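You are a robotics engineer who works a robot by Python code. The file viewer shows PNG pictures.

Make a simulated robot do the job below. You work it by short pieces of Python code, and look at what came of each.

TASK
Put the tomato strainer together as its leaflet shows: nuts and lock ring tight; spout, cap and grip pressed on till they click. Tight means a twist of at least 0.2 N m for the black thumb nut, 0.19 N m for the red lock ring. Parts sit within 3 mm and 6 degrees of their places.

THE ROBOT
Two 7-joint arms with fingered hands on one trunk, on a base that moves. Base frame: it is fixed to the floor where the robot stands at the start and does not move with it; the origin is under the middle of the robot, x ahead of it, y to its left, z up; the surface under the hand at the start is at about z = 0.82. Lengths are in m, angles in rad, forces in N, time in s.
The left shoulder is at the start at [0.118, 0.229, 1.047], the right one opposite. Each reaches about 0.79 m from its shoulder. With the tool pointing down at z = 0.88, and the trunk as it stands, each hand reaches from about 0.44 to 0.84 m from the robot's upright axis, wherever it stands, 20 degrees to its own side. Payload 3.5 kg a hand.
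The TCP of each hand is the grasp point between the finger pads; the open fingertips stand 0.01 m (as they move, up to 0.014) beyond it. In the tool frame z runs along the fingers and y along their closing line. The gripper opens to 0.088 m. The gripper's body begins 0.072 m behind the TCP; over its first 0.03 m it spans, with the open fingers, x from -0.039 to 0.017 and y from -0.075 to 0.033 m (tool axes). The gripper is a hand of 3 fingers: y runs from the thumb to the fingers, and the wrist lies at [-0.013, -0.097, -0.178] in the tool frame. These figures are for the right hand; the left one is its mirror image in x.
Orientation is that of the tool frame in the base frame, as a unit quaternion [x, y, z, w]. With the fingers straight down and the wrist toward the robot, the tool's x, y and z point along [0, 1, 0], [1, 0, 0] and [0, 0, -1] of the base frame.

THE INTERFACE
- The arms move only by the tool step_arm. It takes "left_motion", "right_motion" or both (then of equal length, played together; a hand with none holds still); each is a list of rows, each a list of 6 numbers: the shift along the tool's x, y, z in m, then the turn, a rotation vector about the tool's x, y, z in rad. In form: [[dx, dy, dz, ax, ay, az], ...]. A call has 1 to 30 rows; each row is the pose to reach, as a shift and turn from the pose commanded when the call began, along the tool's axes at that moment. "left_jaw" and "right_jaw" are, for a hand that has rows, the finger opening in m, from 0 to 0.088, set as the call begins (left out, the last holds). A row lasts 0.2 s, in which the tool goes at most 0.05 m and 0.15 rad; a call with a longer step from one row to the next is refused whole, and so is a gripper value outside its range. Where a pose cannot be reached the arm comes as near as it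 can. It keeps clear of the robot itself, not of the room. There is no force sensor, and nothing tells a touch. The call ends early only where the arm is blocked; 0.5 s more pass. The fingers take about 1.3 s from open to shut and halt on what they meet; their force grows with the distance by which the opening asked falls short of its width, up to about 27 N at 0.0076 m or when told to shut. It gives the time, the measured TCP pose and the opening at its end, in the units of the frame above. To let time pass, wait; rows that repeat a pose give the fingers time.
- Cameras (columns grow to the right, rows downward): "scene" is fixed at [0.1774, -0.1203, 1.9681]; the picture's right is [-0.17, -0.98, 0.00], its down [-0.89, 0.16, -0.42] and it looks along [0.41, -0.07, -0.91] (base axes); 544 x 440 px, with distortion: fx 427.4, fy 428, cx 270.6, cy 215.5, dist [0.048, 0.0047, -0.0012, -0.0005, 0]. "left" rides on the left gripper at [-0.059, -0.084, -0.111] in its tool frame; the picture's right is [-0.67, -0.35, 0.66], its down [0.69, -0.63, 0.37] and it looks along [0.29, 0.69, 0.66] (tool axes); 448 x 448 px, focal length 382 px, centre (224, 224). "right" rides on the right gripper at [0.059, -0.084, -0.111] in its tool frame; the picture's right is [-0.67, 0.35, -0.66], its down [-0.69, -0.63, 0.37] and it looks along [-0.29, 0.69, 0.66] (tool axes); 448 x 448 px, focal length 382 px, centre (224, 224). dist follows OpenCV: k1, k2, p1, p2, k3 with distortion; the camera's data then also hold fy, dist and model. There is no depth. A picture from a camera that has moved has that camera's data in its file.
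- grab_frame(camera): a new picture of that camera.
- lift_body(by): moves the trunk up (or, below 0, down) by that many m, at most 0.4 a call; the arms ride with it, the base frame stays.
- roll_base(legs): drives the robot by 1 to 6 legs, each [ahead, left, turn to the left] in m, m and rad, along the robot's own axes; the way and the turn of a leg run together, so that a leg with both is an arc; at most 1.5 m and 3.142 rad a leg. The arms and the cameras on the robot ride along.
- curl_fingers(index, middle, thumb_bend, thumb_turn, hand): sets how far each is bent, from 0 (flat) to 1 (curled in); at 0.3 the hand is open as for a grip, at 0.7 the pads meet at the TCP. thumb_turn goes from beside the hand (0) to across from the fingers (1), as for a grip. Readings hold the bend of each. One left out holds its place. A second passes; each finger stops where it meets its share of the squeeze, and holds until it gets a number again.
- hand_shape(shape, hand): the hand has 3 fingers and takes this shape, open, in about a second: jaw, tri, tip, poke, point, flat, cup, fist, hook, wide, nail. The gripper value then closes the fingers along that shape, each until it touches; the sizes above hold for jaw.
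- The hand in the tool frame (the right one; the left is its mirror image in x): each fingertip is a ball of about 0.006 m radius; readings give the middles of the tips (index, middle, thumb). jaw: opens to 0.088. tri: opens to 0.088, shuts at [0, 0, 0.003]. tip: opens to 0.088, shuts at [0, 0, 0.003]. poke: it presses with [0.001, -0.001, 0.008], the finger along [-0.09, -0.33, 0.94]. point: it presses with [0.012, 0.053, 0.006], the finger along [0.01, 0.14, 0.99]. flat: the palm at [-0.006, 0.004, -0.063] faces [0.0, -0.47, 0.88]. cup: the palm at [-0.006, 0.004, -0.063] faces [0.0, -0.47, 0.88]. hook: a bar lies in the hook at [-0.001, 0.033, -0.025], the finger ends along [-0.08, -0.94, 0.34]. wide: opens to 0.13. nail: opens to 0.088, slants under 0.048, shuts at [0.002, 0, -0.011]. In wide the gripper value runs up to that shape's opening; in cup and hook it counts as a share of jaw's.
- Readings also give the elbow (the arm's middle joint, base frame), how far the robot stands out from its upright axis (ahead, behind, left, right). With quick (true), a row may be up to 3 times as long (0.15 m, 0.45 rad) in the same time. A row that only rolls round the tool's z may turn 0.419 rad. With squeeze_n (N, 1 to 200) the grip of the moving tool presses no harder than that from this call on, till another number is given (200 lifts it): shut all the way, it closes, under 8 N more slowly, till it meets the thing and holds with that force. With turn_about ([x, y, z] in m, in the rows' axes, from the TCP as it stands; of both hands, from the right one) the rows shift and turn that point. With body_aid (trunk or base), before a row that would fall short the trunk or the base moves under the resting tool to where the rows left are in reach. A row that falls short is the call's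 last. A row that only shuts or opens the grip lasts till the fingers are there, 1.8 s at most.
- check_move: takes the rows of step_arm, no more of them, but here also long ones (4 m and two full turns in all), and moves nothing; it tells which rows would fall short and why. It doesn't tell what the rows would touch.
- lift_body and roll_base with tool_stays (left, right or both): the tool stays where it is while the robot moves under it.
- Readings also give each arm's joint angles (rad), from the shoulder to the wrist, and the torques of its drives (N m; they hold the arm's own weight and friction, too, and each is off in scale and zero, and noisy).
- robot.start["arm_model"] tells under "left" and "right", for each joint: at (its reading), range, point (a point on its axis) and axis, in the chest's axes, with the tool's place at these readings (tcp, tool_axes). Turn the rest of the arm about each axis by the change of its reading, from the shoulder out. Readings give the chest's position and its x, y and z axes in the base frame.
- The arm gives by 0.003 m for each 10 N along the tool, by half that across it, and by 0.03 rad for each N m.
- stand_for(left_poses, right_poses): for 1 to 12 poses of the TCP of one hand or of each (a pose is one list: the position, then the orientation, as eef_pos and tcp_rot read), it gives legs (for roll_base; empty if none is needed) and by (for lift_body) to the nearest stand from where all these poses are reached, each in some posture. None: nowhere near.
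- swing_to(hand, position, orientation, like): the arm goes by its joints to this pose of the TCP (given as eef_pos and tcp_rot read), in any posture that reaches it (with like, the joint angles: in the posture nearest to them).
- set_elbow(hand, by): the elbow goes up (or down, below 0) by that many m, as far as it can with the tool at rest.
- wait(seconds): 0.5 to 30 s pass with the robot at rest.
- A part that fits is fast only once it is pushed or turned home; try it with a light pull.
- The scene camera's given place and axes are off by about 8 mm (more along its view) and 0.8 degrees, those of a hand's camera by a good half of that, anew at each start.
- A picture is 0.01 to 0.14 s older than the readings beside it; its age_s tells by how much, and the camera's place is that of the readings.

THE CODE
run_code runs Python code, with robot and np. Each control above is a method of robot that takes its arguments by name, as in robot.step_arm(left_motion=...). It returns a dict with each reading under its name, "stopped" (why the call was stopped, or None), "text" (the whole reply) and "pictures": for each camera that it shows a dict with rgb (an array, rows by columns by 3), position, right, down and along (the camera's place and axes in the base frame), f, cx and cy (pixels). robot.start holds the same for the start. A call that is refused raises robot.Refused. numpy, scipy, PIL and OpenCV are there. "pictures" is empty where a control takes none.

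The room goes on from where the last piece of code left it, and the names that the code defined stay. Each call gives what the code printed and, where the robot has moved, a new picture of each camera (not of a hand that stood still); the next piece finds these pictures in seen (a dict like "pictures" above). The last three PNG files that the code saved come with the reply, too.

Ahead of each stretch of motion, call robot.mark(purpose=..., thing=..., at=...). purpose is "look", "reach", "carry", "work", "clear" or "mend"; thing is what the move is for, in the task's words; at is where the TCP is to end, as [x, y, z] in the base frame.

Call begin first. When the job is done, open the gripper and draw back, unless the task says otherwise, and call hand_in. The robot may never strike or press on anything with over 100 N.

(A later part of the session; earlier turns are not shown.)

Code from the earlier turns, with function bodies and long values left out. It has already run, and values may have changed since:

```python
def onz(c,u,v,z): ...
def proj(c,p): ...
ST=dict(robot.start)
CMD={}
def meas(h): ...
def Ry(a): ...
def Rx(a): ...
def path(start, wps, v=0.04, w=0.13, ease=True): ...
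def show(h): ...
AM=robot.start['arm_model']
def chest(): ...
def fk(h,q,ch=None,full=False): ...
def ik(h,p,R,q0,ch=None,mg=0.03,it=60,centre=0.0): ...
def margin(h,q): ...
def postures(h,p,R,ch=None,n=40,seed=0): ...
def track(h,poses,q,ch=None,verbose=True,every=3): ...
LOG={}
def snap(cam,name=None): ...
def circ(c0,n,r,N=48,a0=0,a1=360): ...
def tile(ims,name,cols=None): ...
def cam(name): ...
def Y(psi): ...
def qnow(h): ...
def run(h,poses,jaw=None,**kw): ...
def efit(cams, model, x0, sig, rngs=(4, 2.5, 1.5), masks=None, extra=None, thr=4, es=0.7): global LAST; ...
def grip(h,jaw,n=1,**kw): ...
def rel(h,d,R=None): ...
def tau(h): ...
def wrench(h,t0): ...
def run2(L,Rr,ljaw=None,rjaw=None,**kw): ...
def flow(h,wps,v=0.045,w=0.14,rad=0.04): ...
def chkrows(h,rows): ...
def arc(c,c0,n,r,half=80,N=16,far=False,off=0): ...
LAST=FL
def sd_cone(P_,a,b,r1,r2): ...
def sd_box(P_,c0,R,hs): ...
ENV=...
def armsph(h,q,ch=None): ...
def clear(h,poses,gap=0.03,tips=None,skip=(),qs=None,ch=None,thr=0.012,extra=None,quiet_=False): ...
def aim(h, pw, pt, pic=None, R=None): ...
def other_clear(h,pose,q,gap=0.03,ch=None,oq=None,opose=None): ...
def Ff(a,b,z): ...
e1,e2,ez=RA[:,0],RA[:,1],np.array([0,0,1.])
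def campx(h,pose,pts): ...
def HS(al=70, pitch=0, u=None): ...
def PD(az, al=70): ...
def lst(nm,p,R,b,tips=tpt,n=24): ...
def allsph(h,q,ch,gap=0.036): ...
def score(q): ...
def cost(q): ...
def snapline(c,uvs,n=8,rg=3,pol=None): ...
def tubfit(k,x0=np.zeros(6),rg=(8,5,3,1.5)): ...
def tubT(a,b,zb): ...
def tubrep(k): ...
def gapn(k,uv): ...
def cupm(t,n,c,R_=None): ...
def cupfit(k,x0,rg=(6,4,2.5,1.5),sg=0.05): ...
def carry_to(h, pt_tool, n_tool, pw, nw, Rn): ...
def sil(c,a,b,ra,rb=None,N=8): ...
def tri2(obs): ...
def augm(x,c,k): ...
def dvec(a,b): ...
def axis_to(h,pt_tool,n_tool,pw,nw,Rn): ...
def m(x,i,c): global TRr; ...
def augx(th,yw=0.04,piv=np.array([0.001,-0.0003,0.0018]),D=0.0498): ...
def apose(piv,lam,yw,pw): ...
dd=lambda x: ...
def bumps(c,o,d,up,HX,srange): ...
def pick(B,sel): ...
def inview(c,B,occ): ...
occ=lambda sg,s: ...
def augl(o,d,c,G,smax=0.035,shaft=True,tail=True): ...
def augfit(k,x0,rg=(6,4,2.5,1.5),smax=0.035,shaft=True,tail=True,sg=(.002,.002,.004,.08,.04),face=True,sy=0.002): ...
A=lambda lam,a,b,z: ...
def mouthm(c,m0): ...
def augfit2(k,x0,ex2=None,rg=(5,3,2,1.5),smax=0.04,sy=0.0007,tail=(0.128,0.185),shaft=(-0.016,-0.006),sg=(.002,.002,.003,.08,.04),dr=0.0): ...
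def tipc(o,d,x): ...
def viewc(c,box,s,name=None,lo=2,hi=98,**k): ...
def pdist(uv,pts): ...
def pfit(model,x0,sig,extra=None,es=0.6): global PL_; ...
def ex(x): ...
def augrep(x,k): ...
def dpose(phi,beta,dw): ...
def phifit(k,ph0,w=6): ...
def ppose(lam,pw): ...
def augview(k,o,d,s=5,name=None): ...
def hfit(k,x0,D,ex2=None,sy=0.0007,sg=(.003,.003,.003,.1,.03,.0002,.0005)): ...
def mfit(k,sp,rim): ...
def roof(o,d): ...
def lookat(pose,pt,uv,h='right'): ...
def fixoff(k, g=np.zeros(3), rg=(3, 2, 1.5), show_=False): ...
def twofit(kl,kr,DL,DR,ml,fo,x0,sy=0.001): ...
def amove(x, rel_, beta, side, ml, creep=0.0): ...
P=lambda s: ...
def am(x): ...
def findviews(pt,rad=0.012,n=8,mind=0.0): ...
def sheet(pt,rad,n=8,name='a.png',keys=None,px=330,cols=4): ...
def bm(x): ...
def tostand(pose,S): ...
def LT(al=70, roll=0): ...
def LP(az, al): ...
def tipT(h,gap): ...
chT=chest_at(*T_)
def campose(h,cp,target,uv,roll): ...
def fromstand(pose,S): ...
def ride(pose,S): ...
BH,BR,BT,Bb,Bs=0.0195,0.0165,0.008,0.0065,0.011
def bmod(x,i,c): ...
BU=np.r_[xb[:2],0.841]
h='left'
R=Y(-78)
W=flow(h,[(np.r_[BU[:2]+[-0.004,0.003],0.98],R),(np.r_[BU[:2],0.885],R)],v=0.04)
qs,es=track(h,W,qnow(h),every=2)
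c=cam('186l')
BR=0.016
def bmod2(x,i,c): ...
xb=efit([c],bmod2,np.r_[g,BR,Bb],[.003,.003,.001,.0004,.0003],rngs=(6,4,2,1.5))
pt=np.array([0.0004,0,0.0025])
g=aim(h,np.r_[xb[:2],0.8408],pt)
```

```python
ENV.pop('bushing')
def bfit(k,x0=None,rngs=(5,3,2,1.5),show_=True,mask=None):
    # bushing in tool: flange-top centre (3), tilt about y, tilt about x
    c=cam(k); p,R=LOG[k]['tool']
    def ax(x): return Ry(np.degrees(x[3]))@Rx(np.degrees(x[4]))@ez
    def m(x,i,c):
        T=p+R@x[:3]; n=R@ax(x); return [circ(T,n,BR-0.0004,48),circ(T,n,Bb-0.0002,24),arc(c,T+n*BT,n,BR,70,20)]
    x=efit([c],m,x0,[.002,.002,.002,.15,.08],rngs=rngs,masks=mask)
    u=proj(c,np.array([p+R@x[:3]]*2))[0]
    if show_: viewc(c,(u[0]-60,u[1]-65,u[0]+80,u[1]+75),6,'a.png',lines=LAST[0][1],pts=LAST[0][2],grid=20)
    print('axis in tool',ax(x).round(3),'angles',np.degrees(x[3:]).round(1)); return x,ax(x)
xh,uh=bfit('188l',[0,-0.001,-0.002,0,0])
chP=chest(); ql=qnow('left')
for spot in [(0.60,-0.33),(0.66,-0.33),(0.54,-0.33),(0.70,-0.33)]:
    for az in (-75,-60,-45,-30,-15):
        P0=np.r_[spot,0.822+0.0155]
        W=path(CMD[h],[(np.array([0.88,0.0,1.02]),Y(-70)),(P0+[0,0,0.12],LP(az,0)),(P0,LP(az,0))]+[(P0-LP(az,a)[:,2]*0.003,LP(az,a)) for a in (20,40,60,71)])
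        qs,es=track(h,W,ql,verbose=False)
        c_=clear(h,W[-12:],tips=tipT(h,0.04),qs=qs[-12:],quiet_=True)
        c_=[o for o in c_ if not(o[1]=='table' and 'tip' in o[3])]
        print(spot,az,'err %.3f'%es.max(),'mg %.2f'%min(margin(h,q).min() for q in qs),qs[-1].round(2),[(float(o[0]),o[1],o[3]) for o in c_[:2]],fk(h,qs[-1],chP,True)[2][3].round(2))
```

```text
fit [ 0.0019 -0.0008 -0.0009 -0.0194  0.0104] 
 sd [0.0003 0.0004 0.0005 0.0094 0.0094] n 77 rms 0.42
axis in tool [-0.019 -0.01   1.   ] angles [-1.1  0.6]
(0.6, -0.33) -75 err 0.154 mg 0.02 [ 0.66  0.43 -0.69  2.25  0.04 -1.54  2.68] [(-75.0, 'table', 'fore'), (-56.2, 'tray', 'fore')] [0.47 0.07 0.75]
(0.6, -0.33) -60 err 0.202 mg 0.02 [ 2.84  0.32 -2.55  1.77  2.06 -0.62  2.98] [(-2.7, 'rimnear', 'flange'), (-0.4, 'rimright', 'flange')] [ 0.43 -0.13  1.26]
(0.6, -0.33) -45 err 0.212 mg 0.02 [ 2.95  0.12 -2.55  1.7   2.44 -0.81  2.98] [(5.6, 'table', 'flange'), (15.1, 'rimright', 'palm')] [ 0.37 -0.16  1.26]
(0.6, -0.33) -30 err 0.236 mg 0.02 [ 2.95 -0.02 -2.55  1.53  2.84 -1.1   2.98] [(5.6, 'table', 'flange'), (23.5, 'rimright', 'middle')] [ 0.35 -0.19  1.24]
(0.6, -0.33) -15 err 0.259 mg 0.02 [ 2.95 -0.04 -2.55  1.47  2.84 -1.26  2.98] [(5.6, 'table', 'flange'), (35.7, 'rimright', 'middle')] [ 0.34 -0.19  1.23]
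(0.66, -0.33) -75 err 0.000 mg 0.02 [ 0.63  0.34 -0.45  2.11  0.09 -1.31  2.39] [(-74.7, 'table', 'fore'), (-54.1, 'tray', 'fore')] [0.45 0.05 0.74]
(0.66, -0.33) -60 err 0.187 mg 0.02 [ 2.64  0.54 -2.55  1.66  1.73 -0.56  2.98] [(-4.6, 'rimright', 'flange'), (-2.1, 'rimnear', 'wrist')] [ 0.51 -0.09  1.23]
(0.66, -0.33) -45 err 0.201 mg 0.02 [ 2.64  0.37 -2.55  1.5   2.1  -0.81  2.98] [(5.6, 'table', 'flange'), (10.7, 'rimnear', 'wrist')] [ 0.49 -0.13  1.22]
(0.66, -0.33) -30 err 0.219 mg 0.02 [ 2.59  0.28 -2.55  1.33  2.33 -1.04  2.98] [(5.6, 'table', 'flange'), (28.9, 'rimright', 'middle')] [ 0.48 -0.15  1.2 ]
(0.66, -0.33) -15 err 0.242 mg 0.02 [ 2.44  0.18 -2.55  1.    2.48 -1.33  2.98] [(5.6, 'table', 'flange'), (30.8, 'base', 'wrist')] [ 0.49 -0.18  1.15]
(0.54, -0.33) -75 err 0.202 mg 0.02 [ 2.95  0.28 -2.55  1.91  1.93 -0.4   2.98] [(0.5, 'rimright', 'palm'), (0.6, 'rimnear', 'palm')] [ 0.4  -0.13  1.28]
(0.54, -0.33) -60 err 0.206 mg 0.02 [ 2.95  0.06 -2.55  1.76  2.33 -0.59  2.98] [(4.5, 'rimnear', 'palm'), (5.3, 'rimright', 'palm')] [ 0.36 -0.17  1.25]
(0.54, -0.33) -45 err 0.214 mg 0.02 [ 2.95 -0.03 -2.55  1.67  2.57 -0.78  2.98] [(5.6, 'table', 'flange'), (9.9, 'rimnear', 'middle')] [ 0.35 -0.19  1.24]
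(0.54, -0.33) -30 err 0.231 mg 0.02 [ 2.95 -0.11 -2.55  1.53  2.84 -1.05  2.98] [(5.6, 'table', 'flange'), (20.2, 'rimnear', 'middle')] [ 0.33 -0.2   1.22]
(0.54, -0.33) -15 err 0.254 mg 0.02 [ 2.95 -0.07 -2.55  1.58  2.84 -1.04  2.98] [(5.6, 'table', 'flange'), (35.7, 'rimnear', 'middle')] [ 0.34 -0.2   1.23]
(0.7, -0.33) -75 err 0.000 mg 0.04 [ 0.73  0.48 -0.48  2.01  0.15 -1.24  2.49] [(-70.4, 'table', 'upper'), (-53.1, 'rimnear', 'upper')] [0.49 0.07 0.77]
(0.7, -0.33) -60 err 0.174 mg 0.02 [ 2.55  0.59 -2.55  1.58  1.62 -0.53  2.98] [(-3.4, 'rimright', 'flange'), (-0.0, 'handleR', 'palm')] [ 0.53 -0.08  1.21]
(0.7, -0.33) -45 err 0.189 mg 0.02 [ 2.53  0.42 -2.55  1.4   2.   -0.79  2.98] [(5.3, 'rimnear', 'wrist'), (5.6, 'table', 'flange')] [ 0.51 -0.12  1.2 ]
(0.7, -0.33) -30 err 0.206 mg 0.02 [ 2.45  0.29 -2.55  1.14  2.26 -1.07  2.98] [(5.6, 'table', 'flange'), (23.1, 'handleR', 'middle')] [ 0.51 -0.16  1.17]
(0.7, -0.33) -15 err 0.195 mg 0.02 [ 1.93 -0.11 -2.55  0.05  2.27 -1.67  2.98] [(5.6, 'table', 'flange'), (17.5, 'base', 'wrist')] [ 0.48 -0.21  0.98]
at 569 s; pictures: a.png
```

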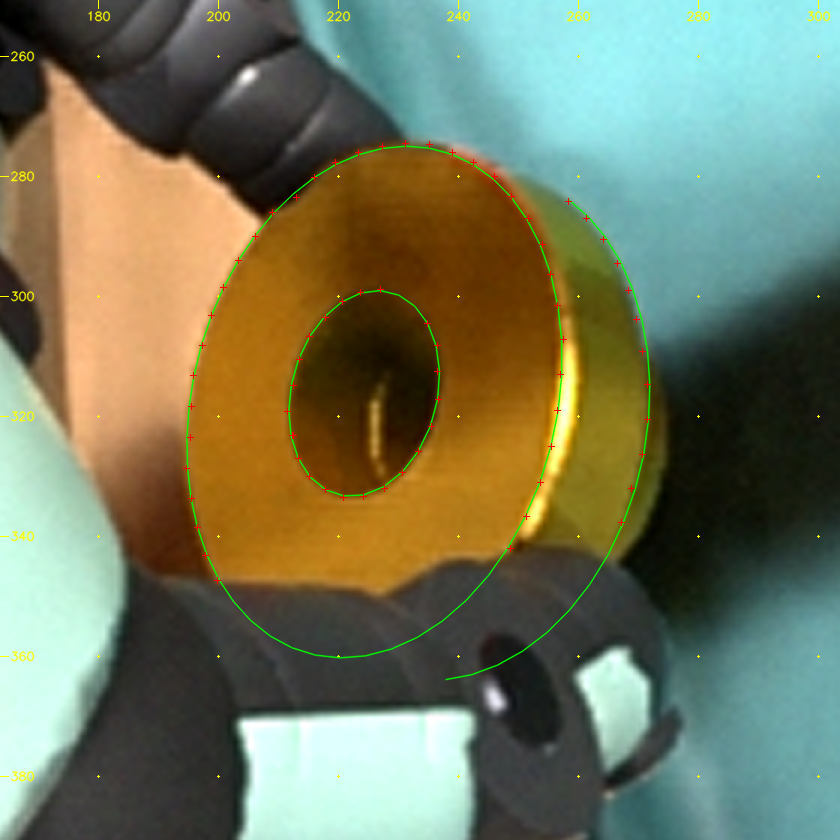

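```python
def armclear(h,q,ch):
    n2,p2,r2=armsph(h,q,ch); return min(((sd_cone(p2,*e[1:]) if e[0]=='c' else sd_box(p2,*e[1:]))-r2).min() for e in ENV.values())
for spot,az in [((0.62,-0.35),-45),((0.62,-0.35),-30),((0.62,-0.10),-90),((0.60,-0.11),-120),((0.70,-0.12),-45)]:
    P0=np.r_[spot,0.822+0.0155]; R=LP(az,70); print(spot,az)
    for q in postures(h,P0,R,chP,n=30):
        if armclear(h,q,chP)>0: print('   ',q.round(2),'mg %.2f'%margin(h,q).min(),fk(h,q,chP,True)[2][3].round(2))
print('LT')
for q in postures(h,Ff(0,-75,33),LT(70),chT,n=30): print('   ',q.round(2),'mg %.2f'%margin(h,q).min(),fk(h,q,chT,True)[2][3].round(2))
print(AM['left'])
```

```text
(0.62, -0.35) -45
(0.62, -0.35) -30
(0.62, -0.1) -90
    [-0.7   2.16  0.18  2.41 -0.65 -1.07 -2.09] mg 0.10 [0.52 0.24 1.12]
(0.6, -0.11) -120
    [-0.72  2.17  0.24  2.13 -1.66 -0.82 -1.42] mg 0.38 [0.52 0.23 1.12]
    [-0.71  2.18  0.23  2.13  1.05  0.83  1.28] mg 0.38 [0.52 0.23 1.12]
(0.7, -0.12) -45
LT
    [ 2.19  0.56 -1.67  0.8   2.25 -2.38  2.21] mg 0.48 [ 0.46 -0.49  1.14]
    [ 2.35  0.5  -2.14  0.79 -2.06  2.07 -2.52] mg 0.42 [ 0.43 -0.49  1.17]
    [ 1.86 -0.08  0.66  0.79 -0.3  -2.47  1.48] mg 0.32 [ 0.36 -0.55  1.02]
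    [ 1.89 -0.12  0.79  0.79  0.87  2.38  2.74] mg 0.26 [ 0.35 -0.55  1.03]
    [ 1.97 -0.17  1.06  0.79 -0.83 -2.21  1.27] mg 0.23 [ 0.33 -0.55  1.04]
    [ 2.27 -0.2   1.89  0.8  -1.72 -1.8   1.16] mg 0.20 [ 0.3  -0.55  1.1 ]
{'at': [2.63702, 1.13132, -1.34705, 2.13244, 2.47016, -1.97205, 2.22931], 'range': [[-1.15192, 2.96706], [-0.40143, 2.56563], [-2.56563, 2.56563], [0.03491, 2.51327], [-2.86234, 2.86234], [-2.86234, 2.86234], [-3.00197, 3.00197]], 'point': [[0.036, 0.1738, 0.0002], [0.0455, 0.2302, 0.0359], [0.0747, 0.2783, 0.1066], [0.1471, 0.366, 0.2864], [0.1534, 0.2746, 0.3149], [0.145, 0.0804, 0.3181], [0.1899, 0.0803, 0.2864]], 'axis': [[0.0009, -0.9556, -0.2948], [-0.8771, -0.1423, 0.4587], [-0.323, -0.532, -0.7827], [0.9341, -0.0465, -0.3539], [0.0435, 0.9989, -0.0165], [-0.8024, 0.5311, -0.272], [-0.8171, 0.0024, 0.5764]], 'slides': [False, False, False, False, False, False, False], 'tcp': array([0.2962, 0.0662, 0.1788]), 'tool_axes': [[0.002, 1.0, -0.0013], [0.9521, -0.0015, 0.3057], [0.3057, -0.0019, -0.9521]], 'A': array([[ 0.0009, -0.9556, -0.2948],
       [-0.8771, -0.1423,  0.4587],
       [-0.323 , -0.532 , -0.7827],
       [ 0.9341, -0.0465, -0.3539],
       [ 0.0435,  0.9989, -0.0165],
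       [-0.8024,  0.5311, -0.272 ],
       [-0.8171,  0.0024,  0.5764]]), 'P': array([[0.036 , 0.1738, 0.0002],
       [0.0455, 0.2302, 0.0359],
       [0.0747, 0.2783, 0.1066],
       [0.1471, 0.366 , 0.2864],
       [0.1534, 0.2746, 0.3149],
       [0.145 , 0.0804, 0.3181],
       [0.1899, 0.0803, 0.2864]]), 'R': array([[ 0.002 ,  0.9521,  0.3057],
       [ 1.    , -0.0015, -0.0019],
       [-0.0013,  0.3057, -0.9521]]), 'K': [array([[ 0.    ,  0.2948, -0.9556],
       [-0.2948,  0.    , -0.0009],
       [ 0.9556,  0.0009,  0.    ]]), array([[ 0.    , -0.4587, -0.1423],
       [ 0.4587,  0.    ,  0.8771],
       [ 0.1423, -0.8771,  0.    ]]), array([[ 0.    ,  0.7827, -0.532 ],
       [-0.7827,  0.    ,  0.323 ],
       [ 0.532 , -0.323 ,  0.    ]]), array([[ 0.    ,  0.3539, -0.0465],
       [-0.3539,  0.    , -0.9341],
       [ 0.0465,  0.9341,  0.    ]]), array([[ 0.    ,  0.0165,  0.9989],
       [-0.0165,  0.    , -0.0435],
       [-0.9989,  0.0435,  0.    ]]), array([[ 0.    ,  0.272 ,  0.5311],
       [-0.272 ,  0.    ,  0.8024],
       [-0.5311, -0.8024,  0.    ]]), array([[ 0.    , -0.5764,  0.0024],
       [ 0.5764,  0.    ,  0.8171],
       [-0.0024, -0.8171,  0.    ]])], 'K2': [array([[-1.    , -0.0009, -0.0003],
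       [-0.0009, -0.0869,  0.2817],
       [-0.0003,  0.2817, -0.9131]]), array([[-0.2307,  0.1248, -0.4023],
       [ 0.1248, -0.9797, -0.0653],
       [-0.4023, -0.0653, -0.7896]]), array([[-0.8957,  0.1718,  0.2528],
       [ 0.1718, -0.717 ,  0.4164],
       [ 0.2528,  0.4164, -0.3874]]), array([[-0.1274, -0.0434, -0.3306],
       [-0.0434, -0.9978,  0.0165],
       [-0.3306,  0.0165, -0.8747]]), array([[-0.9981,  0.0435, -0.0007],
       [ 0.0435, -0.0022, -0.0165],
       [-0.0007, -0.0165, -0.9997]]), array([[-0.3561, -0.4262,  0.2183],
       [-0.4262, -0.7179, -0.1445],
       [ 0.2183, -0.1445, -0.926 ]]), array([[-0.3323, -0.002 , -0.471 ],
       [-0.002 , -1.    ,  0.0014],
       [-0.471 ,  0.0014, -0.6677]])], 'rg': array([[-1.1519,  2.9671],
       [-0.4014,  2.5656],
       [-2.5656,  2.5656],
       [ 0.0349,  2.5133],
       [-2.8623,  2.8623],
       [-2.8623,  2.8623],
       [-3.002 ,  3.002 ]])}
at 569 s; pictures: none, as the robot has not moved
```

```python
def allpost(h,p,R,ch,n=60,zmin=0.93,seed=0):
    rs_=np.random.RandomState(seed); rg=AM[h]['rg']; out=[]
    for i in range(n):
        q,e=ik(h,p,R,rs_.uniform(rg[:,0],rg[:,1]),ch,centre=0.0,it=50)
        if e<1e-3:
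            el=fk(h,q,ch,True)[2][3]
            if el[2]>zmin and all(np.abs(q-o[0]).max()>0.4 for o in out): out.append((q,el))
    return sorted(out,key=lambda o:-margin(h,o[0]).min())
import time
t_=time.time()
for spot,az in [((0.62,-0.35),-45),((0.62,-0.35),-70),((0.66,-0.35),-20),((0.60,-0.11),-120),((0.60,-0.11),-150),((0.58,-0.31),-130)]:
    P0=np.r_[spot,0.822+0.0155]; R=LP(az,70); print(spot,az)
    for q,el in allpost(h,P0,R,chP,n=80)[:6]: print('   ',q.round(2),'mg %.2f'%margin(h,q).min(),el.round(2))
print(time.time()-t_)
```

```text
(0.62, -0.35) -45
    [ 2.4   0.17 -2.31  1.9  -2.75  1.88  0.41] mg 0.11 [ 0.49 -0.19  1.14]
    [ 1.78  0.49 -1.7   1.92  1.57 -2.79 -1.52] mg 0.08 [ 0.59 -0.09  1.  ]
    [ 1.74  0.49 -1.66  1.92  2.17  2.83 -0.92] mg 0.03 [ 0.59 -0.09  0.99]
    [ 2.03  0.42 -1.95  1.91  2.83  2.44 -0.27] mg 0.03 [ 0.57 -0.13  1.06]
(0.62, -0.35) -70
    [ 1.8   0.75 -1.82  2.14  0.72 -1.99 -2.19] mg 0.37 [ 0.62 -0.02  1.02]
    [ 1.48  0.78 -1.48  2.14  2.4   1.98 -0.67] mg 0.37 [0.61 0.02 0.95]
    [ 2.21  0.54 -2.25  2.13  2.83  1.87  0.17] mg 0.03 [ 0.58 -0.1   1.12]
(0.66, -0.35) -20
    [ 2.19  0.17 -2.14  1.47 -2.75  2.25 -0.02] mg 0.11 [ 0.51 -0.19  1.09]
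    [ 1.94  0.28 -1.82  1.48  2.7   2.83 -0.65] mg 0.03 [ 0.55 -0.15  1.03]
    [ 1.94  0.28 -1.82  1.48  2.09 -2.83 -1.26] mg 0.03 [ 0.55 -0.15  1.03]
(0.6, -0.11) -120
    [-0.73  2.16  0.25  2.13 -1.67 -0.81 -1.42] mg 0.39 [0.52 0.24 1.12]
    [-0.78  2.13  0.32  2.12  1.02  0.77  1.33] mg 0.38 [0.52 0.24 1.12]
    [-0.06  1.54 -0.08  2.18 -0.16  0.33  2.54] mg 0.34 [0.46 0.32 0.99]
    [ 0.22  1.79 -0.51  2.19  0.67  0.45  1.73] mg 0.32 [0.49 0.3  1.05]
    [ 0.26  1.8  -0.55  2.2  -2.22 -0.46 -1.2 ] mg 0.32 [0.49 0.29 1.06]
    [ 0.66  1.85 -1.01  2.22 -2.1  -0.51 -1.29] mg 0.30 [0.5  0.29 1.07]
(0.6, -0.11) -150
    [ 1.11  1.64 -1.29  1.84 -0.23  1.06  2.15] mg 0.68 [0.54 0.25 1.04]
    [ 1.62  1.64 -1.92  1.84 -0.05  1.09  1.95] mg 0.65 [0.55 0.23 1.07]
    [ 0.58  1.5  -0.59  1.82 -0.58  1.09  2.44] mg 0.56 [0.52 0.27 0.98]
    [ 1.95  1.57 -2.34  1.82  0.11  1.14  1.78] mg 0.22 [0.56 0.21 1.1 ]
    [ 1.43  1.65 -1.68  1.84 -2.68 -1.07 -0.54] mg 0.18 [0.55 0.24 1.06]
    [-1.    2.38  0.53  1.69 -2.13 -1.29 -0.79] mg 0.15 [0.56 0.18 1.11]
(0.58, -0.31) -130
    [ 1.21  1.22 -1.2   2.03 -2.02  0.04 -1.64] mg 0.48 [0.59 0.16 0.96]
    [ 1.21  1.22 -1.21  2.03  1.1  -0.03  1.55] mg 0.48 [0.59 0.16 0.96]
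    [ 1.24  1.23 -1.25  2.03  0.25 -0.02  2.4 ] mg 0.48 [0.6  0.16 0.97]
    [ 1.32  1.24 -1.35  2.03  1.82  0.06  0.83] mg 0.48 [0.6  0.16 0.98]
    [ 1.32  1.25 -1.35  2.03 -1.3  -0.07 -2.27] mg 0.48 [0.6  0.16 0.98]
    [ 1.98  1.15 -2.2   2.02  1.57  0.61  1.03] mg 0.37 [0.61 0.09 1.09]
9.34242296218872
at 569 s; pictures: none, as the robot has not moved
```

```python
print('HS')
for pitch in (0,20,40):
    R=HS(70,pitch); p=Ff(0,-100,33); print(pitch,[(float(o[0]),o[1],o[3]) for o in clear('right',[(p,R),(Ff(0,-57,33),R)],tips=tipT('right',0.027),skip=('shaft',),quiet_=True)[:4]])
    for q,el in allpost('right',p,R,chP,n=50,zmin=0.9)[:6]: print('   ',q.round(2),'mg %.2f'%margin('right',q).min(),el.round(2))
for spot,az in [((0.52,-0.29),90),((0.55,-0.29),60),((0.58,-0.30),40),((0.62,-0.32),20)]:
    P0=np.r_[spot,0.822+0.0155]; R=PD(az,70); print(spot,az,[(float(o[0]),o[1],o[3]) for o in clear('right',[(P0,R)],tips=tipT('right',0.046),quiet_=True)[:3]])
    for q,el in allpost('right',P0,R,chP,n=60)[:6]: print('   ',q.round(2),'mg %.2f'%margin('right',q).min(),el.round(2))
```

```text
HS
0 [(-1.2, 'barrel', 'indextip'), (16.1, 'rightwall', 'cam'), (24.8, 'neck', 'indextip'), (26.7, 'plate', 'middle')]
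    [ 1.29  1.32 -0.57  1.18 -1.57  1.3  -1.04] mg 1.14 [ 0.14 -0.67  1.01]
    [ 1.6   1.46 -1.18  1.19 -1.1   1.07 -1.1 ] mg 1.11 [ 0.13 -0.67  1.07]
    [ 1.89  1.48 -1.64  1.2  -0.8   0.96 -1.21] mg 0.92 [ 0.13 -0.66  1.1 ]
    [ 1.18  0.88  0.22  1.17 -2.52  1.91 -1.28] mg 0.35 [ 0.21 -0.64  0.93]
    [ 2.29  0.51  2.32  1.18 -0.69 -1.85  1.86] mg 0.25 [ 0.33 -0.52  1.15]
    [ 1.77  0.32  1.45  1.2   0.75 -2.59  2.76] mg 0.24 [ 0.36 -0.53  1.  ]
20 [(-1.2, 'barrel', 'indextip'), (16.4, 'rightwall', 'cam'), (24.8, 'neck', 'indextip'), (27.7, 'plate', 'indextip')]
    [ 1.84  1.28 -1.3   0.88 -1.47  1.61 -1.14] mg 0.84 [ 0.19 -0.65  1.09]
    [ 1.64  1.2  -0.81  0.87 -1.88  1.8  -1.16] mg 0.83 [ 0.2  -0.65  1.06]
    [ 2.04  1.28 -1.73  0.88 -1.14  1.48 -1.18] mg 0.83 [ 0.19 -0.64  1.12]
    [ 2.24  0.53  2.19  0.87 -0.87 -1.98  2.3 ] mg 0.37 [ 0.33 -0.53  1.14]
    [ 1.49  1.01 -0.21  0.86 -2.56  2.14 -1.34] mg 0.31 [ 0.23 -0.64  1.01]
    [ 1.81  0.46  1.24  0.88  1.54  2.71 -2.38] mg 0.15 [ 0.34 -0.55  1.03]
40 [(-1.2, 'barrel', 'indextip'), (16.7, 'rightwall', 'cam'), (24.8, 'neck', 'indextip'), (28.8, 'plate', 'indextip')]
(0.52, -0.29) 90 [(6.7, 'table', 'flange'), (26.7, 'base', 'palm'), (37.5, 'rimnear', 'thumbtip')]
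    [ 1.53  1.07 -1.55  2.02 -2.28 -0.11 -1.28] mg 0.49 [ 0.22 -0.64  1.  ]
    [ 1.23  1.02 -1.17  2.02 -1.32  0.23 -2.53] mg 0.47 [ 0.2  -0.64  0.93]
    [ 1.44  1.07 -1.43  2.02 -0.06  0.08  2.65] mg 0.35 [ 0.21 -0.65  0.98]
    [ 2.1   0.9  -2.28  2.01  1.43  0.71  1.13] mg 0.29 [ 0.29 -0.59  1.11]
    [ 2.24  0.75 -2.49  2.   -1.18 -0.95 -1.54] mg 0.07 [ 0.31 -0.55  1.14]
    [ 1.37  1.06 -1.34  2.02 -0.78  0.11 -2.95] mg 0.05 [ 0.21 -0.65  0.96]
(0.55, -0.29) 60 [(6.7, 'table', 'flange'), (24.5, 'rimright', 'thumbtip'), (25.1, 'tray', 'thumbtip')]
    [ 1.95  0.87 -2.06  2.23 -0.18 -1.08 -2.42] mg 0.28 [ 0.3  -0.6   1.07]
    [ 1.91  0.89 -2.01  2.23  2.4   1.05  0.09] mg 0.28 [ 0.29 -0.6   1.06]
    [ 1.32  0.95 -1.36  2.24  2.76  0.85 -0.55] mg 0.10 [ 0.22 -0.63  0.94]
    [ 1.53  0.97 -1.59  2.24 -0.05 -0.9  -2.97] mg 0.03 [ 0.25 -0.63  0.98]
    [ 2.35  0.51 -2.53  2.21 -0.12 -1.41 -1.75] mg 0.03 [ 0.35 -0.48  1.16]
(0.58, -0.3) 40 [(6.7, 'table', 'flange'), (30.8, 'rimright', 'thumbtip'), (31.0, 'tray', 'thumbtip')]
    [ 2.16  0.57 -2.2   2.2   0.4  -1.61 -2.03] mg 0.31 [ 0.35 -0.51  1.11]
    [ 1.67  0.77 -1.7   2.21  2.54  1.52 -0.38] mg 0.30 [ 0.3  -0.59  0.99]
    [ 1.42  0.77 -1.44  2.21  0.25 -1.47 -2.91] mg 0.09 [ 0.27 -0.6   0.93]
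    [ 2.46  0.25 -2.5   2.18  2.67  1.63  0.62] mg 0.07 [ 0.37 -0.4   1.17]
(0.62, -0.32) 20 [(6.7, 'table', 'flange'), (34.7, 'rimnear', 'flange'), (36.0, 'rimright', 'flange')]
    [ 1.8   0.56 -1.74  2.03  0.72 -1.96 -2.27] mg 0.49 [ 0.35 -0.54  1.01]
    [ 1.54  0.57 -1.5   2.03  2.43  1.96 -0.69] mg 0.44 [ 0.33 -0.55  0.94]
    [ 2.13  0.43 -2.07  2.02  2.83  1.86  0.01] mg 0.03 [ 0.37 -0.48  1.09]
at 569 s; pictures: none, as the robot has not moved
```

```python
SP=np.array([0.50,-0.295]); TT=0.822
h='left'; Rs=Y(-50)
p0,R0=CMD[h]
WL=flow(h,[(np.r_[p0[:2],1.02],R0),(np.array([0.74,-0.04,1.03]),Y(-68)),(np.r_[SP+[0.015,0.015],0.93],Rs),(np.r_[SP,0.852],Rs)],v=0.048,rad=0.04)
qs,es=track(h,WL,qnow(h),every=3)
bex=(np.array([[0,0,0.004],[0,0,0.012]]),np.array([0.0165,0.011]))
clear(h,WL,tips=tipT(h,0.027),qs=qs,extra=bex,thr=0.03); chkrows(h,WL); qL=qs[-1]
# right: joint-space path to the hover pose
def jpath(h,qa,qb,ch=None,n=60):
    P=[fk(h,qa+(qb-qa)*s,ch or chest()) for s in np.linspace(0,1,n)]; return P
hov=(np.r_[SP+[0,-0.075],0.90],PD(90,66))
qh,e=ik('right',*hov,np.array([2.0,0.95,-2.1,2.0,-1.3,-0.6,-1.5]),chP); print(qh.round(2),e,fk('right',qh,chP,True)[2][3])
JP=jpath('right',qnow('right'),qh)
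for p_,R_ in JP[::10]: print(p_.round(3))
clear('right',JP,tips=tipT('right',0.046),qs=[qnow('right')+(qh-qnow('right'))*s for s in np.linspace(0,1,60)],thr=0.04)
print(other_clear('right',hov,qh,0.046,chP,qL,WL[-1]))
```

```text
0 [0.8927 0.0109 0.8992] [ 1.37  1.17 -0.36  0.69  2.23 -1.94 -0.45] err 0.0000 elbow [0.61 0.14 1.01]
3 [ 0.859  -0.0003  1.0216] [ 1.54  1.24 -0.3   0.85  2.33 -2.23 -0.03] err 0.0000 elbow [0.61 0.14 1.05]
6 [ 0.7291 -0.0539  1.0236] [ 1.12  1.54 -0.18  1.72  2.37 -1.81  0.44] err 0.0000 elbow [0.55 0.23 1.05]
9 [ 0.635  -0.152   0.9833] [ 1.33  1.46 -0.45  2.16  2.08 -1.66  1.03] err 0.0000 elbow [0.58 0.21 1.05]
12 [ 0.5422 -0.251   0.9421] [ 1.73  1.12 -0.92  2.34  1.84 -1.82  1.76] err 0.0000 elbow [0.62 0.09 1.06]
15 [ 0.5   -0.295  0.852] [ 1.72  0.88 -1.22  2.35  1.52 -1.82  2.06] err 0.0000 elbow [0.62 0.02 1.03]
clear: [(7.0, 'table', 15, 'held'), (28.8, 'pusher', 3, 'held'), (28.9, 'screen', 5, 'upper')]
left 16 rows: every row is in reach
[ 2.28  1.2  -2.36  2.05 -1.91 -0.61 -1.17] 8.583625471813556e-05 [ 0.2037 -0.6238  1.156 ]
[ 0.472 -0.604  1.242]
[ 0.527 -0.663  1.186]
[ 0.59  -0.676  1.134]
[ 0.638 -0.636  1.065]
[ 0.642 -0.553  0.984]
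[ 0.589 -0.451  0.92 ]
clear: [(-20.2, 'auger', 46, 'palm'), (10.2, 'cup', 52, 'indextip'), (16.3, 'barrel', 42, 'palm'), (26.1, 'inlet', 37, 'palm'), (29.7, 'collar', 40, 'palm')]
(np.float64(0.032), 'indextip', 'index')
at 569 s; pictures: scene
```

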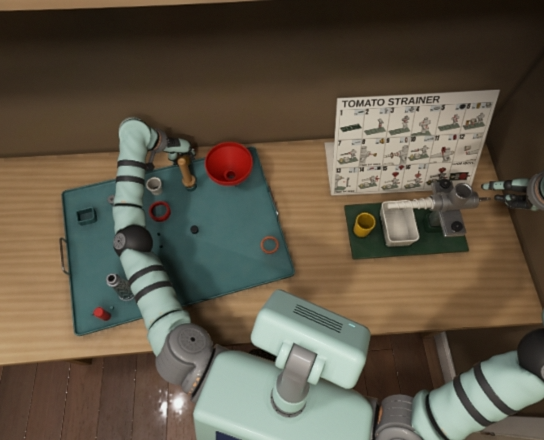

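```python
robot.mark(purpose='carry',thing='brass bushing',at=[0.5,-0.295,0.841])
run('left',WL[:6]); show('left'); print(ST['left_elbow'])
snap('left','189l')
qs,es=track('left',WL[6:],qnow('left'),every=3); clear('left',WL[6:],tips=tipT('left',0.027),qs=qs,extra=bex,thr=0.06);
```

```text
left t 570.3 pos [ 0.7694 -0.0325  1.0271] err [-0.318  -1.8617 -0.5805] rot err [ 0.2656 -0.1857 -0.142 ] gap 0.0264 
   q [1.278, 1.564, -0.379, 1.506, 2.447, -1.806, 0.216] tau [9.37, 9.27, 6.14, -0.52, 0.24, 0.35, 0.05]
[0.5556, 0.2243, 1.0646]
0 [ 0.7291 -0.0539  1.0236] [ 1.2   1.64 -0.34  1.72  2.4  -1.67  0.35] err 0.0000 elbow [0.54 0.24 1.07]
3 [ 0.635  -0.152   0.9833] [ 1.39  1.51 -0.53  2.16  2.08 -1.59  0.99] err 0.0000 elbow [0.57 0.21 1.06]
6 [ 0.5422 -0.251   0.9421] [ 1.75  1.14 -0.95  2.34  1.84 -1.78  1.75] err 0.0000 elbow [0.62 0.09 1.07]
9 [ 0.5   -0.295  0.852] [ 1.74  0.88 -1.24  2.35  1.52 -1.8   2.06] err 0.0000 elbow [0.62 0.02 1.03]
clear: [(7.0, 'table', 9, 'held'), (33.4, 'rimnear', 9, 'thumbtip'), (35.5, 'rimright', 9, 'held'), (37.4, 'tray', 9, 'held'), (47.5, 'screen', 3, 'upper')]
at 570 s; pictures: scene, left
```

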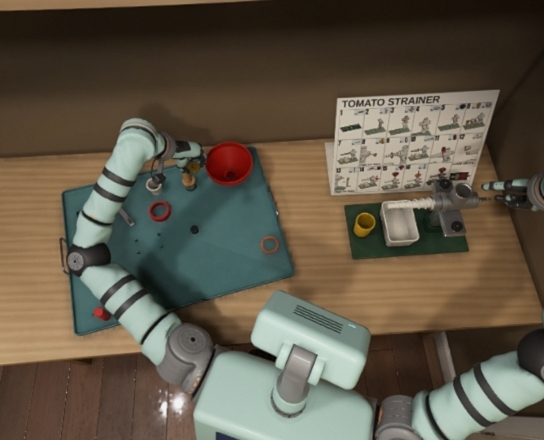

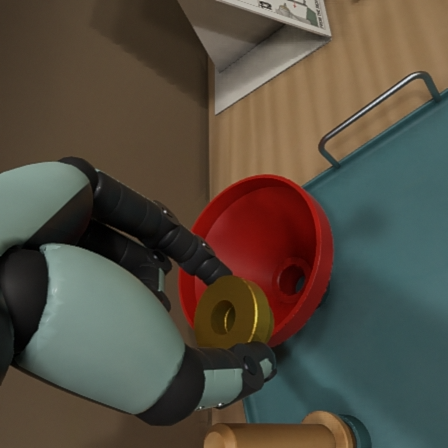

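```python
run('left',WL[6:]+[(np.r_[SP,0.846],Rs)]); show('left'); print(ST['left_elbow'])
snap('left','190l'); xh,uh=bfit('190l',xh)
pm,Rm=meas('left'); print('bottom',pm+Rm@(xh[:3]+uh*BH))
```

```text
left t 573.6 pos [ 0.4987 -0.2934  0.8436] err [-1.3  1.6 -2.4] rot err [ 0.2544 -0.0293 -0.2686] gap 0.0254 
   q [1.632, 0.848, -1.161, 2.353, 1.511, -1.899, 2.051] tau [11.75, 3.66, 5.61, 0.06, -0.42, -0.1, -0.03]
[0.6213, 0.0178, 1.0084]
fit [ 0.0034  0.0001  0.0002 -0.0958  0.0049] 
 sd [0.0003 0.0004 0.0005 0.009  0.0088] n 79 rms 0.47
axis in tool [-0.096 -0.005  0.995] angles [-5.5  0.3]
bottom [ 0.4999 -0.2923  0.824 ]
at 574 s; pictures: scene, left, a.png
```

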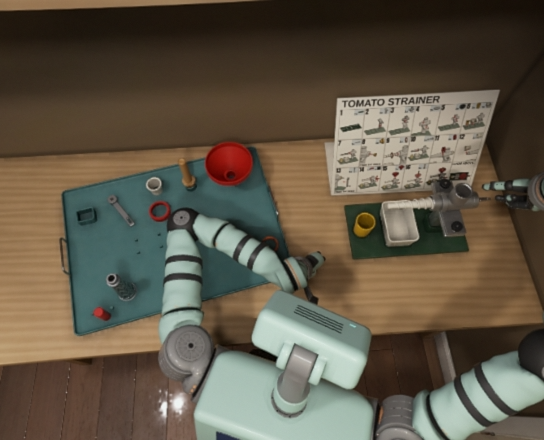

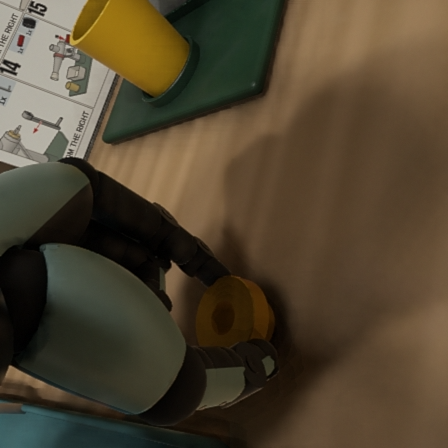

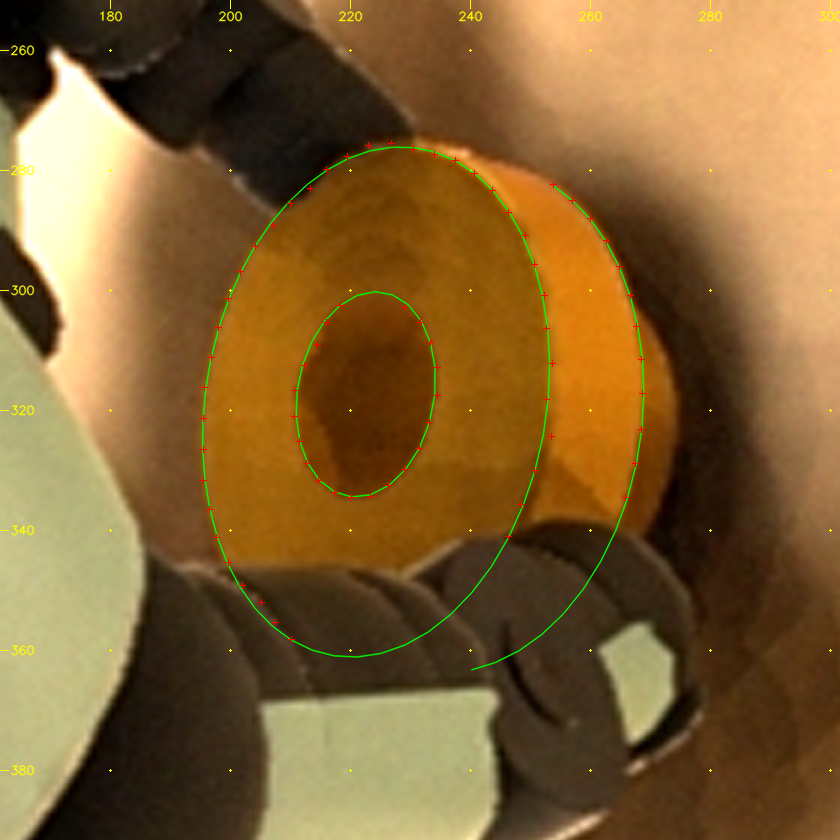

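```python
h='left'
robot.mark(purpose='carry',thing='brass bushing',at=[0.5,-0.295,0.840])
t0=tau(h)
run(h,[rel(h,np.array([0,0,-0.002])),rel(h,np.array([0,0,-0.004]))]); show(h); print(wrench(h,t0).round(1))
snap('left','191l'); xh,uh=bfit('191l',xh)
pm,Rm=meas('left'); print('bottom',pm+Rm@(xh[:3]+uh*BH))
qa=qnow('right')
for qv0,via in [(np.array([2.2,1.4,-1.7,1.7,-1.5,0.9,-1.5]),np.array([0.47,-0.56,1.09]))]:
    Rv=fk('right',qv0,chest())[1]; qv,e=ik('right',via,Rv,qv0,chest()); print(qv.round(2),e)
    Q=[(1-s)**2*qa+2*s*(1-s)*(2*qv-0.5*(qa+qh))+s*s*qh for s in np.linspace(0,1,41)]
    JP=[fk('right',q,chest()) for q in Q]
    for q,(p_,R_) in list(zip(Q,JP))[::4]: print(p_.round(3),q.round(2))
    clear('right',JP,tips=tipT('right',0.046),qs=Q,thr=0.05)
```

```text
left t 574.3 pos [ 0.4978 -0.2941  0.8408] err [-2.2  0.9 -1.2] rot err [ 0.2544 -0.0293 -0.2686] gap 0.0254 
   q [1.623, 0.848, -1.166, 2.354, 1.499, -1.897, 2.049] tau [11.74, 3.23, 5.43, 0.08, -0.46, -0.16, 0.01]
[ 0.9  0.7  0.6 -0.1  0.2 -0.2]
fit [ 0.0035 -0.0001 -0.0001 -0.0932  0.0081] 
 sd [0.0003 0.0004 0.0005 0.01   0.0093] n 79 rms 0.48
axis in tool [-0.093 -0.008  0.996] angles [-5.3  0.5]
bottom [ 0.499  -0.2927  0.8215]
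[ 2.43  1.75 -1.67  1.97 -1.5   1.2  -1.6 ] 6.6343554618952745e-06
[ 0.472 -0.607  1.242] [ 2.69  1.18 -1.66  0.97 -2.12  2.52 -2.06]
[ 0.45  -0.61   1.208] [ 2.63  1.39 -1.61  1.24 -1.92  2.3  -1.96]
[ 0.438 -0.604  1.176] [ 2.57  1.54 -1.58  1.48 -1.75  2.05 -1.87]
[ 0.438 -0.593  1.145] [ 2.52  1.66 -1.58  1.68 -1.63  1.79 -1.78]
[ 0.45  -0.578  1.117] [ 2.47  1.73 -1.61  1.84 -1.54  1.51 -1.69]
[ 0.47 -0.56  1.09] [ 2.43  1.75 -1.67  1.97 -1.5   1.2  -1.6 ]
[ 0.495 -0.538  1.064] [ 2.39  1.73 -1.75  2.06 -1.5   0.88 -1.51]
[ 0.521 -0.51   1.038] [ 2.36  1.67 -1.86  2.11 -1.54  0.54 -1.42]
[ 0.539 -0.472  1.005] [ 2.33  1.56 -2.    2.13 -1.62  0.18 -1.34]
[ 0.537 -0.423  0.961] [ 2.3   1.4  -2.16  2.11 -1.74 -0.21 -1.25]
[ 0.499 -0.373  0.901] [ 2.28  1.2  -2.36  2.05 -1.91 -0.61 -1.17]
clear: [(14.7, 'auger', 34, 'index'), (41.0, 'cup', 39, 'middle')]
at 574 s; pictures: scene, left, a.png
```

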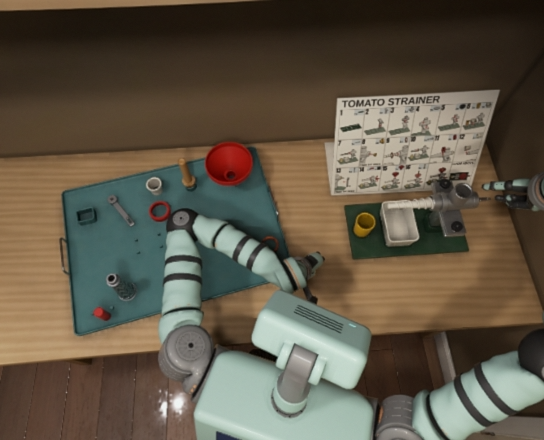

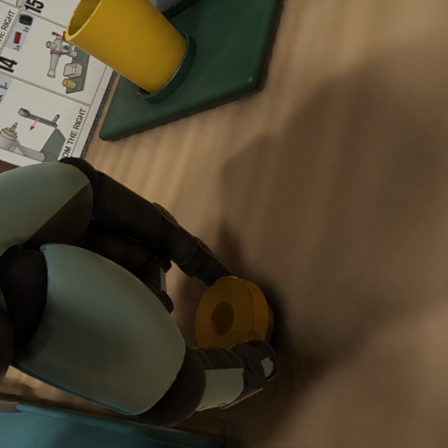

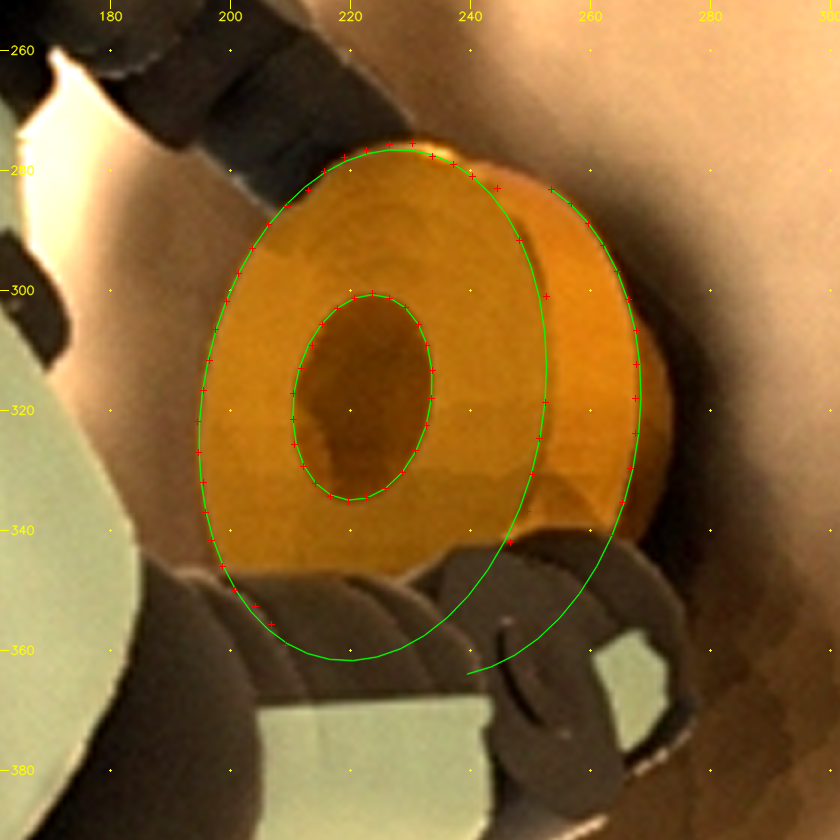

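```python
S41=np.linspace(0,1,41)
off=lambda s:np.array([-0.045,0.012,0.012])*np.exp(-((s-0.78)/0.17)**2)*min(1,(1-s)/0.12)
JP2=[(p_+off(s),R_) for s,(p_,R_) in zip(S41,JP)]
d0=CMD['right'][0]-JP2[0][0]; JP2=[(p_+d0*(1-s),R_) for s,(p_,R_) in zip(S41,JP2)]
WR=path(CMD['right'],JP2[1:-1]+[hov],0.045,0.14)
qs,es=track('right',WR,qnow('right'),every=2)
clear('right',WR,tips=tipT('right',0.046),qs=qs,thr=0.05); chkrows('right',WR)
p0,R0=CMD['left']
WL=[(p0,R0)]*3+flow('left',[(p0+[0,0,0.05],R0),(np.array([0.62,-0.22,1.03]),Y(-45))],v=0.04)
ql_,es=track('left',WL,qnow('left'),every=3)
n=max(len(WL),len(WR)); print(len(WL),len(WR))
print([other_clear('right',WR[min(i,len(WR)-1)],qs[min(i,len(WR)-1)],0.046,None,ql_[min(i,len(WL)-1)],WL[min(i,len(WL)-1)])[0] for i in range(n)])
```

```text
0 [ 0.4658 -0.6077  1.2303] [ 2.67  1.25 -1.64  1.06 -2.03  2.44 -2.02] err 0.0000 elbow [ 0.16 -0.59  1.24]
2 [ 0.4398 -0.6011  1.1709] [ 2.4   1.56 -1.36  1.51 -1.82  2.08 -1.86] err 0.0000 elbow [ 0.1  -0.64  1.18]
4 [ 0.4562 -0.5722  1.1104] [ 2.09  1.72 -1.19  1.87 -1.6   1.52 -1.66] err 0.0000 elbow [ 0.06 -0.65  1.14]
6 [ 0.4831 -0.5303  1.067 ] [ 1.89  1.76 -1.17  2.11 -1.57  0.98 -1.49] err 0.0000 elbow [ 0.05 -0.65  1.12]
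8 [ 0.4892 -0.478   1.0331] [ 1.74  1.75 -1.18  2.27 -1.68  0.57 -1.38] err 0.0000 elbow [ 0.05 -0.66  1.11]
10 [ 0.506  -0.4316  0.988 ] [ 1.61  1.6  -1.23  2.26 -1.74  0.29 -1.5 ] err 0.0000 elbow [ 0.09 -0.67  1.09]
12 [ 0.5171 -0.3952  0.9355] [ 1.34  1.38 -1.05  2.12 -1.21  0.32 -2.38] err 0.0000 elbow [ 0.13 -0.67  1.02]
14 [ 0.5  -0.37  0.9 ] [ 1.1   1.2  -0.81  2.05 -1.23  0.59 -2.73] err 0.0000 elbow [ 0.14 -0.66  0.95]
clear: [(41.2, 'cup', 14, 'middle')]
right 15 rows: every row is in reach
0 [ 0.5   -0.295  0.842] [ 1.63  0.86 -1.18  2.36  1.49 -1.87  2.05] err 0.0000 elbow [0.62 0.02 1.01]
3 [ 0.5    -0.295   0.8612] [ 1.73  0.89 -1.2   2.36  1.55 -1.83  2.05] err 0.0000 elbow [0.62 0.02 1.04]
6 [ 0.5468 -0.2657  0.9459] [ 1.88  1.13 -1.1   2.3   1.81 -1.73  1.83] err 0.0000 elbow [0.61 0.08 1.1 ]
9 [ 0.6105 -0.226   1.019 ] [ 1.96  1.33 -1.04  2.12  2.03 -1.72  1.53] err 0.0000 elbow [0.59 0.13 1.13]
10 [ 0.62 -0.22  1.03] [ 1.98  1.35 -1.04  2.09  2.05 -1.72  1.49] err 0.0000 elbow [0.59 0.14 1.13]
11 15
[np.float64(0.248), np.float64(0.247), np.float64(0.245), np.float64(0.24), np.float64(0.243), np.float64(0.246), np.float64(0.228), np.float64(0.219), np.float64(0.22), np.float64(0.225), np.float64(0.215), np.float64(0.198), np.float64(0.188), np.float64(0.189), np.float64(0.192)]
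at 574 s; pictures: scene
```

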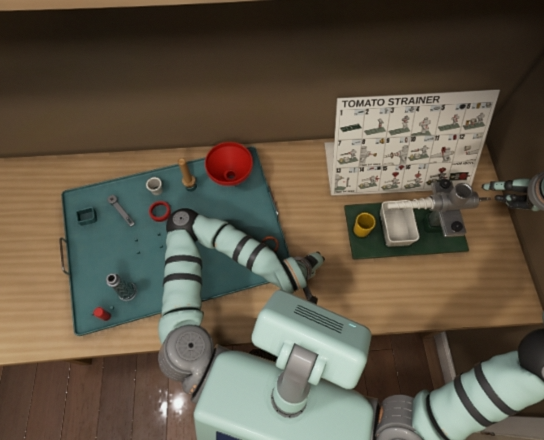

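```python
robot.mark(purpose='reach',thing='brass bushing',at=[float(a) for a in hov[0]])
run2(WL,WR,ljaw=0.048,rjaw=0.046); print(ST['right_elbow'],ST['left_elbow'])
snap('right','192r'); snap('left','192l')
print(campx('right',meas('right'),[np.r_[0.499,-0.2927,0.8415]]))
```

```text
left t 578.5 pos [ 0.6186 -0.219   1.0304] err [-1.4  1.   0.4] rot err [ 0.4053 -0.0802 -0.3332] gap 0.0482 
   q [1.813, 1.264, -0.822, 2.077, 2.072, -1.895, 1.559] tau [11.03, 3.59, 5.19, -1.89, -0.27, 0.05, 0.0]
right t 578.5 pos [ 0.4997 -0.3718  0.9007] err [-0.3 -1.8  0.7] rot err [ 0.3466 -0.3194 -0.4006] gap 0.0451 
   q [1.19, 1.25, -0.948, 2.063, -1.072, 0.478, -2.801] tau [7.78, 7.62, 5.1, 0.85, 0.21, -0.28, -0.02]
[0.1385, -0.6663, 0.9791] [0.5991, 0.1192, 1.1031]
[[128. 362. 219.]]
at 578 s; pictures: scene, right, left
```

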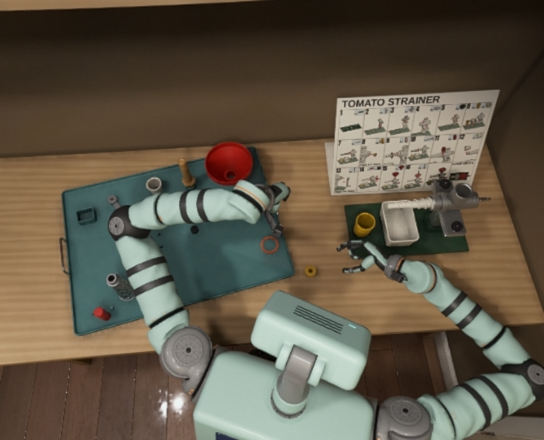

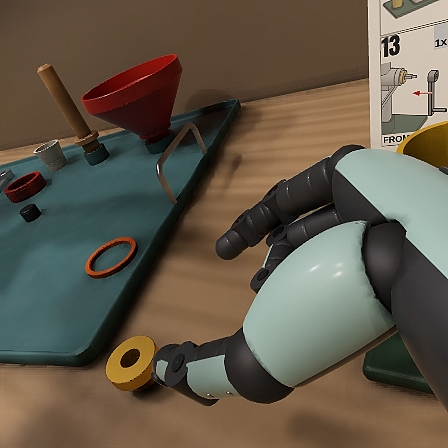

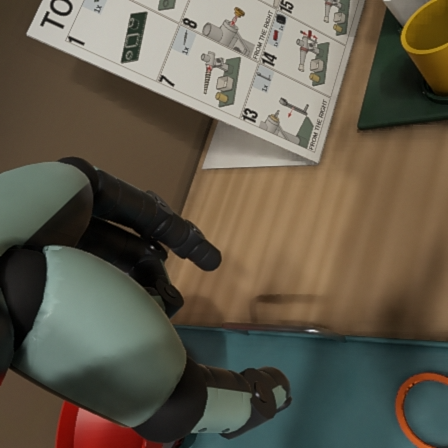

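```python
h='right'; c=cam('192r')
def bmod3(x,i,c):
    T=np.array([x[0],x[1],x[2]]); return [arc(c,T,ez,BR-0.0003,110,30,far=True),circ(T,ez,Bb,24),arc(c,T-ez*BT,ez,BR,40,12,off=-30)]
g=onz(c,131,358,0.8415); print(g)
xb=efit([c],bmod3,g,[.003,.003,.001],rngs=(3,2,1.5))
viewc(c,(95,325,175,405),9,'a.png',lines=LAST[0][1],pts=LAST[0][2],grid=20)
for az in (80,90,100,110):
    R=PD(az,71); pg=xb-ez*0.0035-R[:,2]*0.003
    W=path(CMD[h],[(pg-R[:,2]*0.03+[0,0,0.012],R),(pg,R)],0.02)
    qs,es=track(h,W,qnow(h),verbose=False); print(az,qs[-1].round(2),es.max().round(4),fk(h,qs[-1],chest(),True)[2][3].round(2))
    clear(h,W,tips=tipT(h,0.046),qs=qs,thr=0.02)
```

```text
[ 0.5014 -0.293   0.8415]
fit [ 0.5027 -0.2899  0.8395] 
 sd [0.0003 0.0006 0.0006] n 70 rms 0.43
80 [ 0.89  0.94 -0.86  2.19 -2.31  0.44 -1.79] 0.0 [ 0.15 -0.63  0.86]
clear: [(4.1, 'table', 6, 'flange')]
90 [ 1.03  0.98 -0.96  2.06 -1.54  0.38 -2.47] 0.0 [ 0.17 -0.64  0.89]
clear: [(4.1, 'table', 5, 'flange')]
100 [ 0.91  0.8  -0.71  1.91 -1.47  0.82 -2.89] 0.0 [ 0.18 -0.61  0.85]
clear: [(-8.7, 'table', 6, 'fore'), (19.1, 'base', 6, 'flange')]
110 [ 0.98  0.84 -0.77  1.82 -1.33  0.9  -2.98] 0.049 [ 0.19 -0.62  0.86]
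clear: [(-0.4, 'table', 6, 'fore'), (1.4, 'tub', 4, 'wrist'), (2.5, 'base', 6, 'flange')]
at 578 s; pictures: a.png
```

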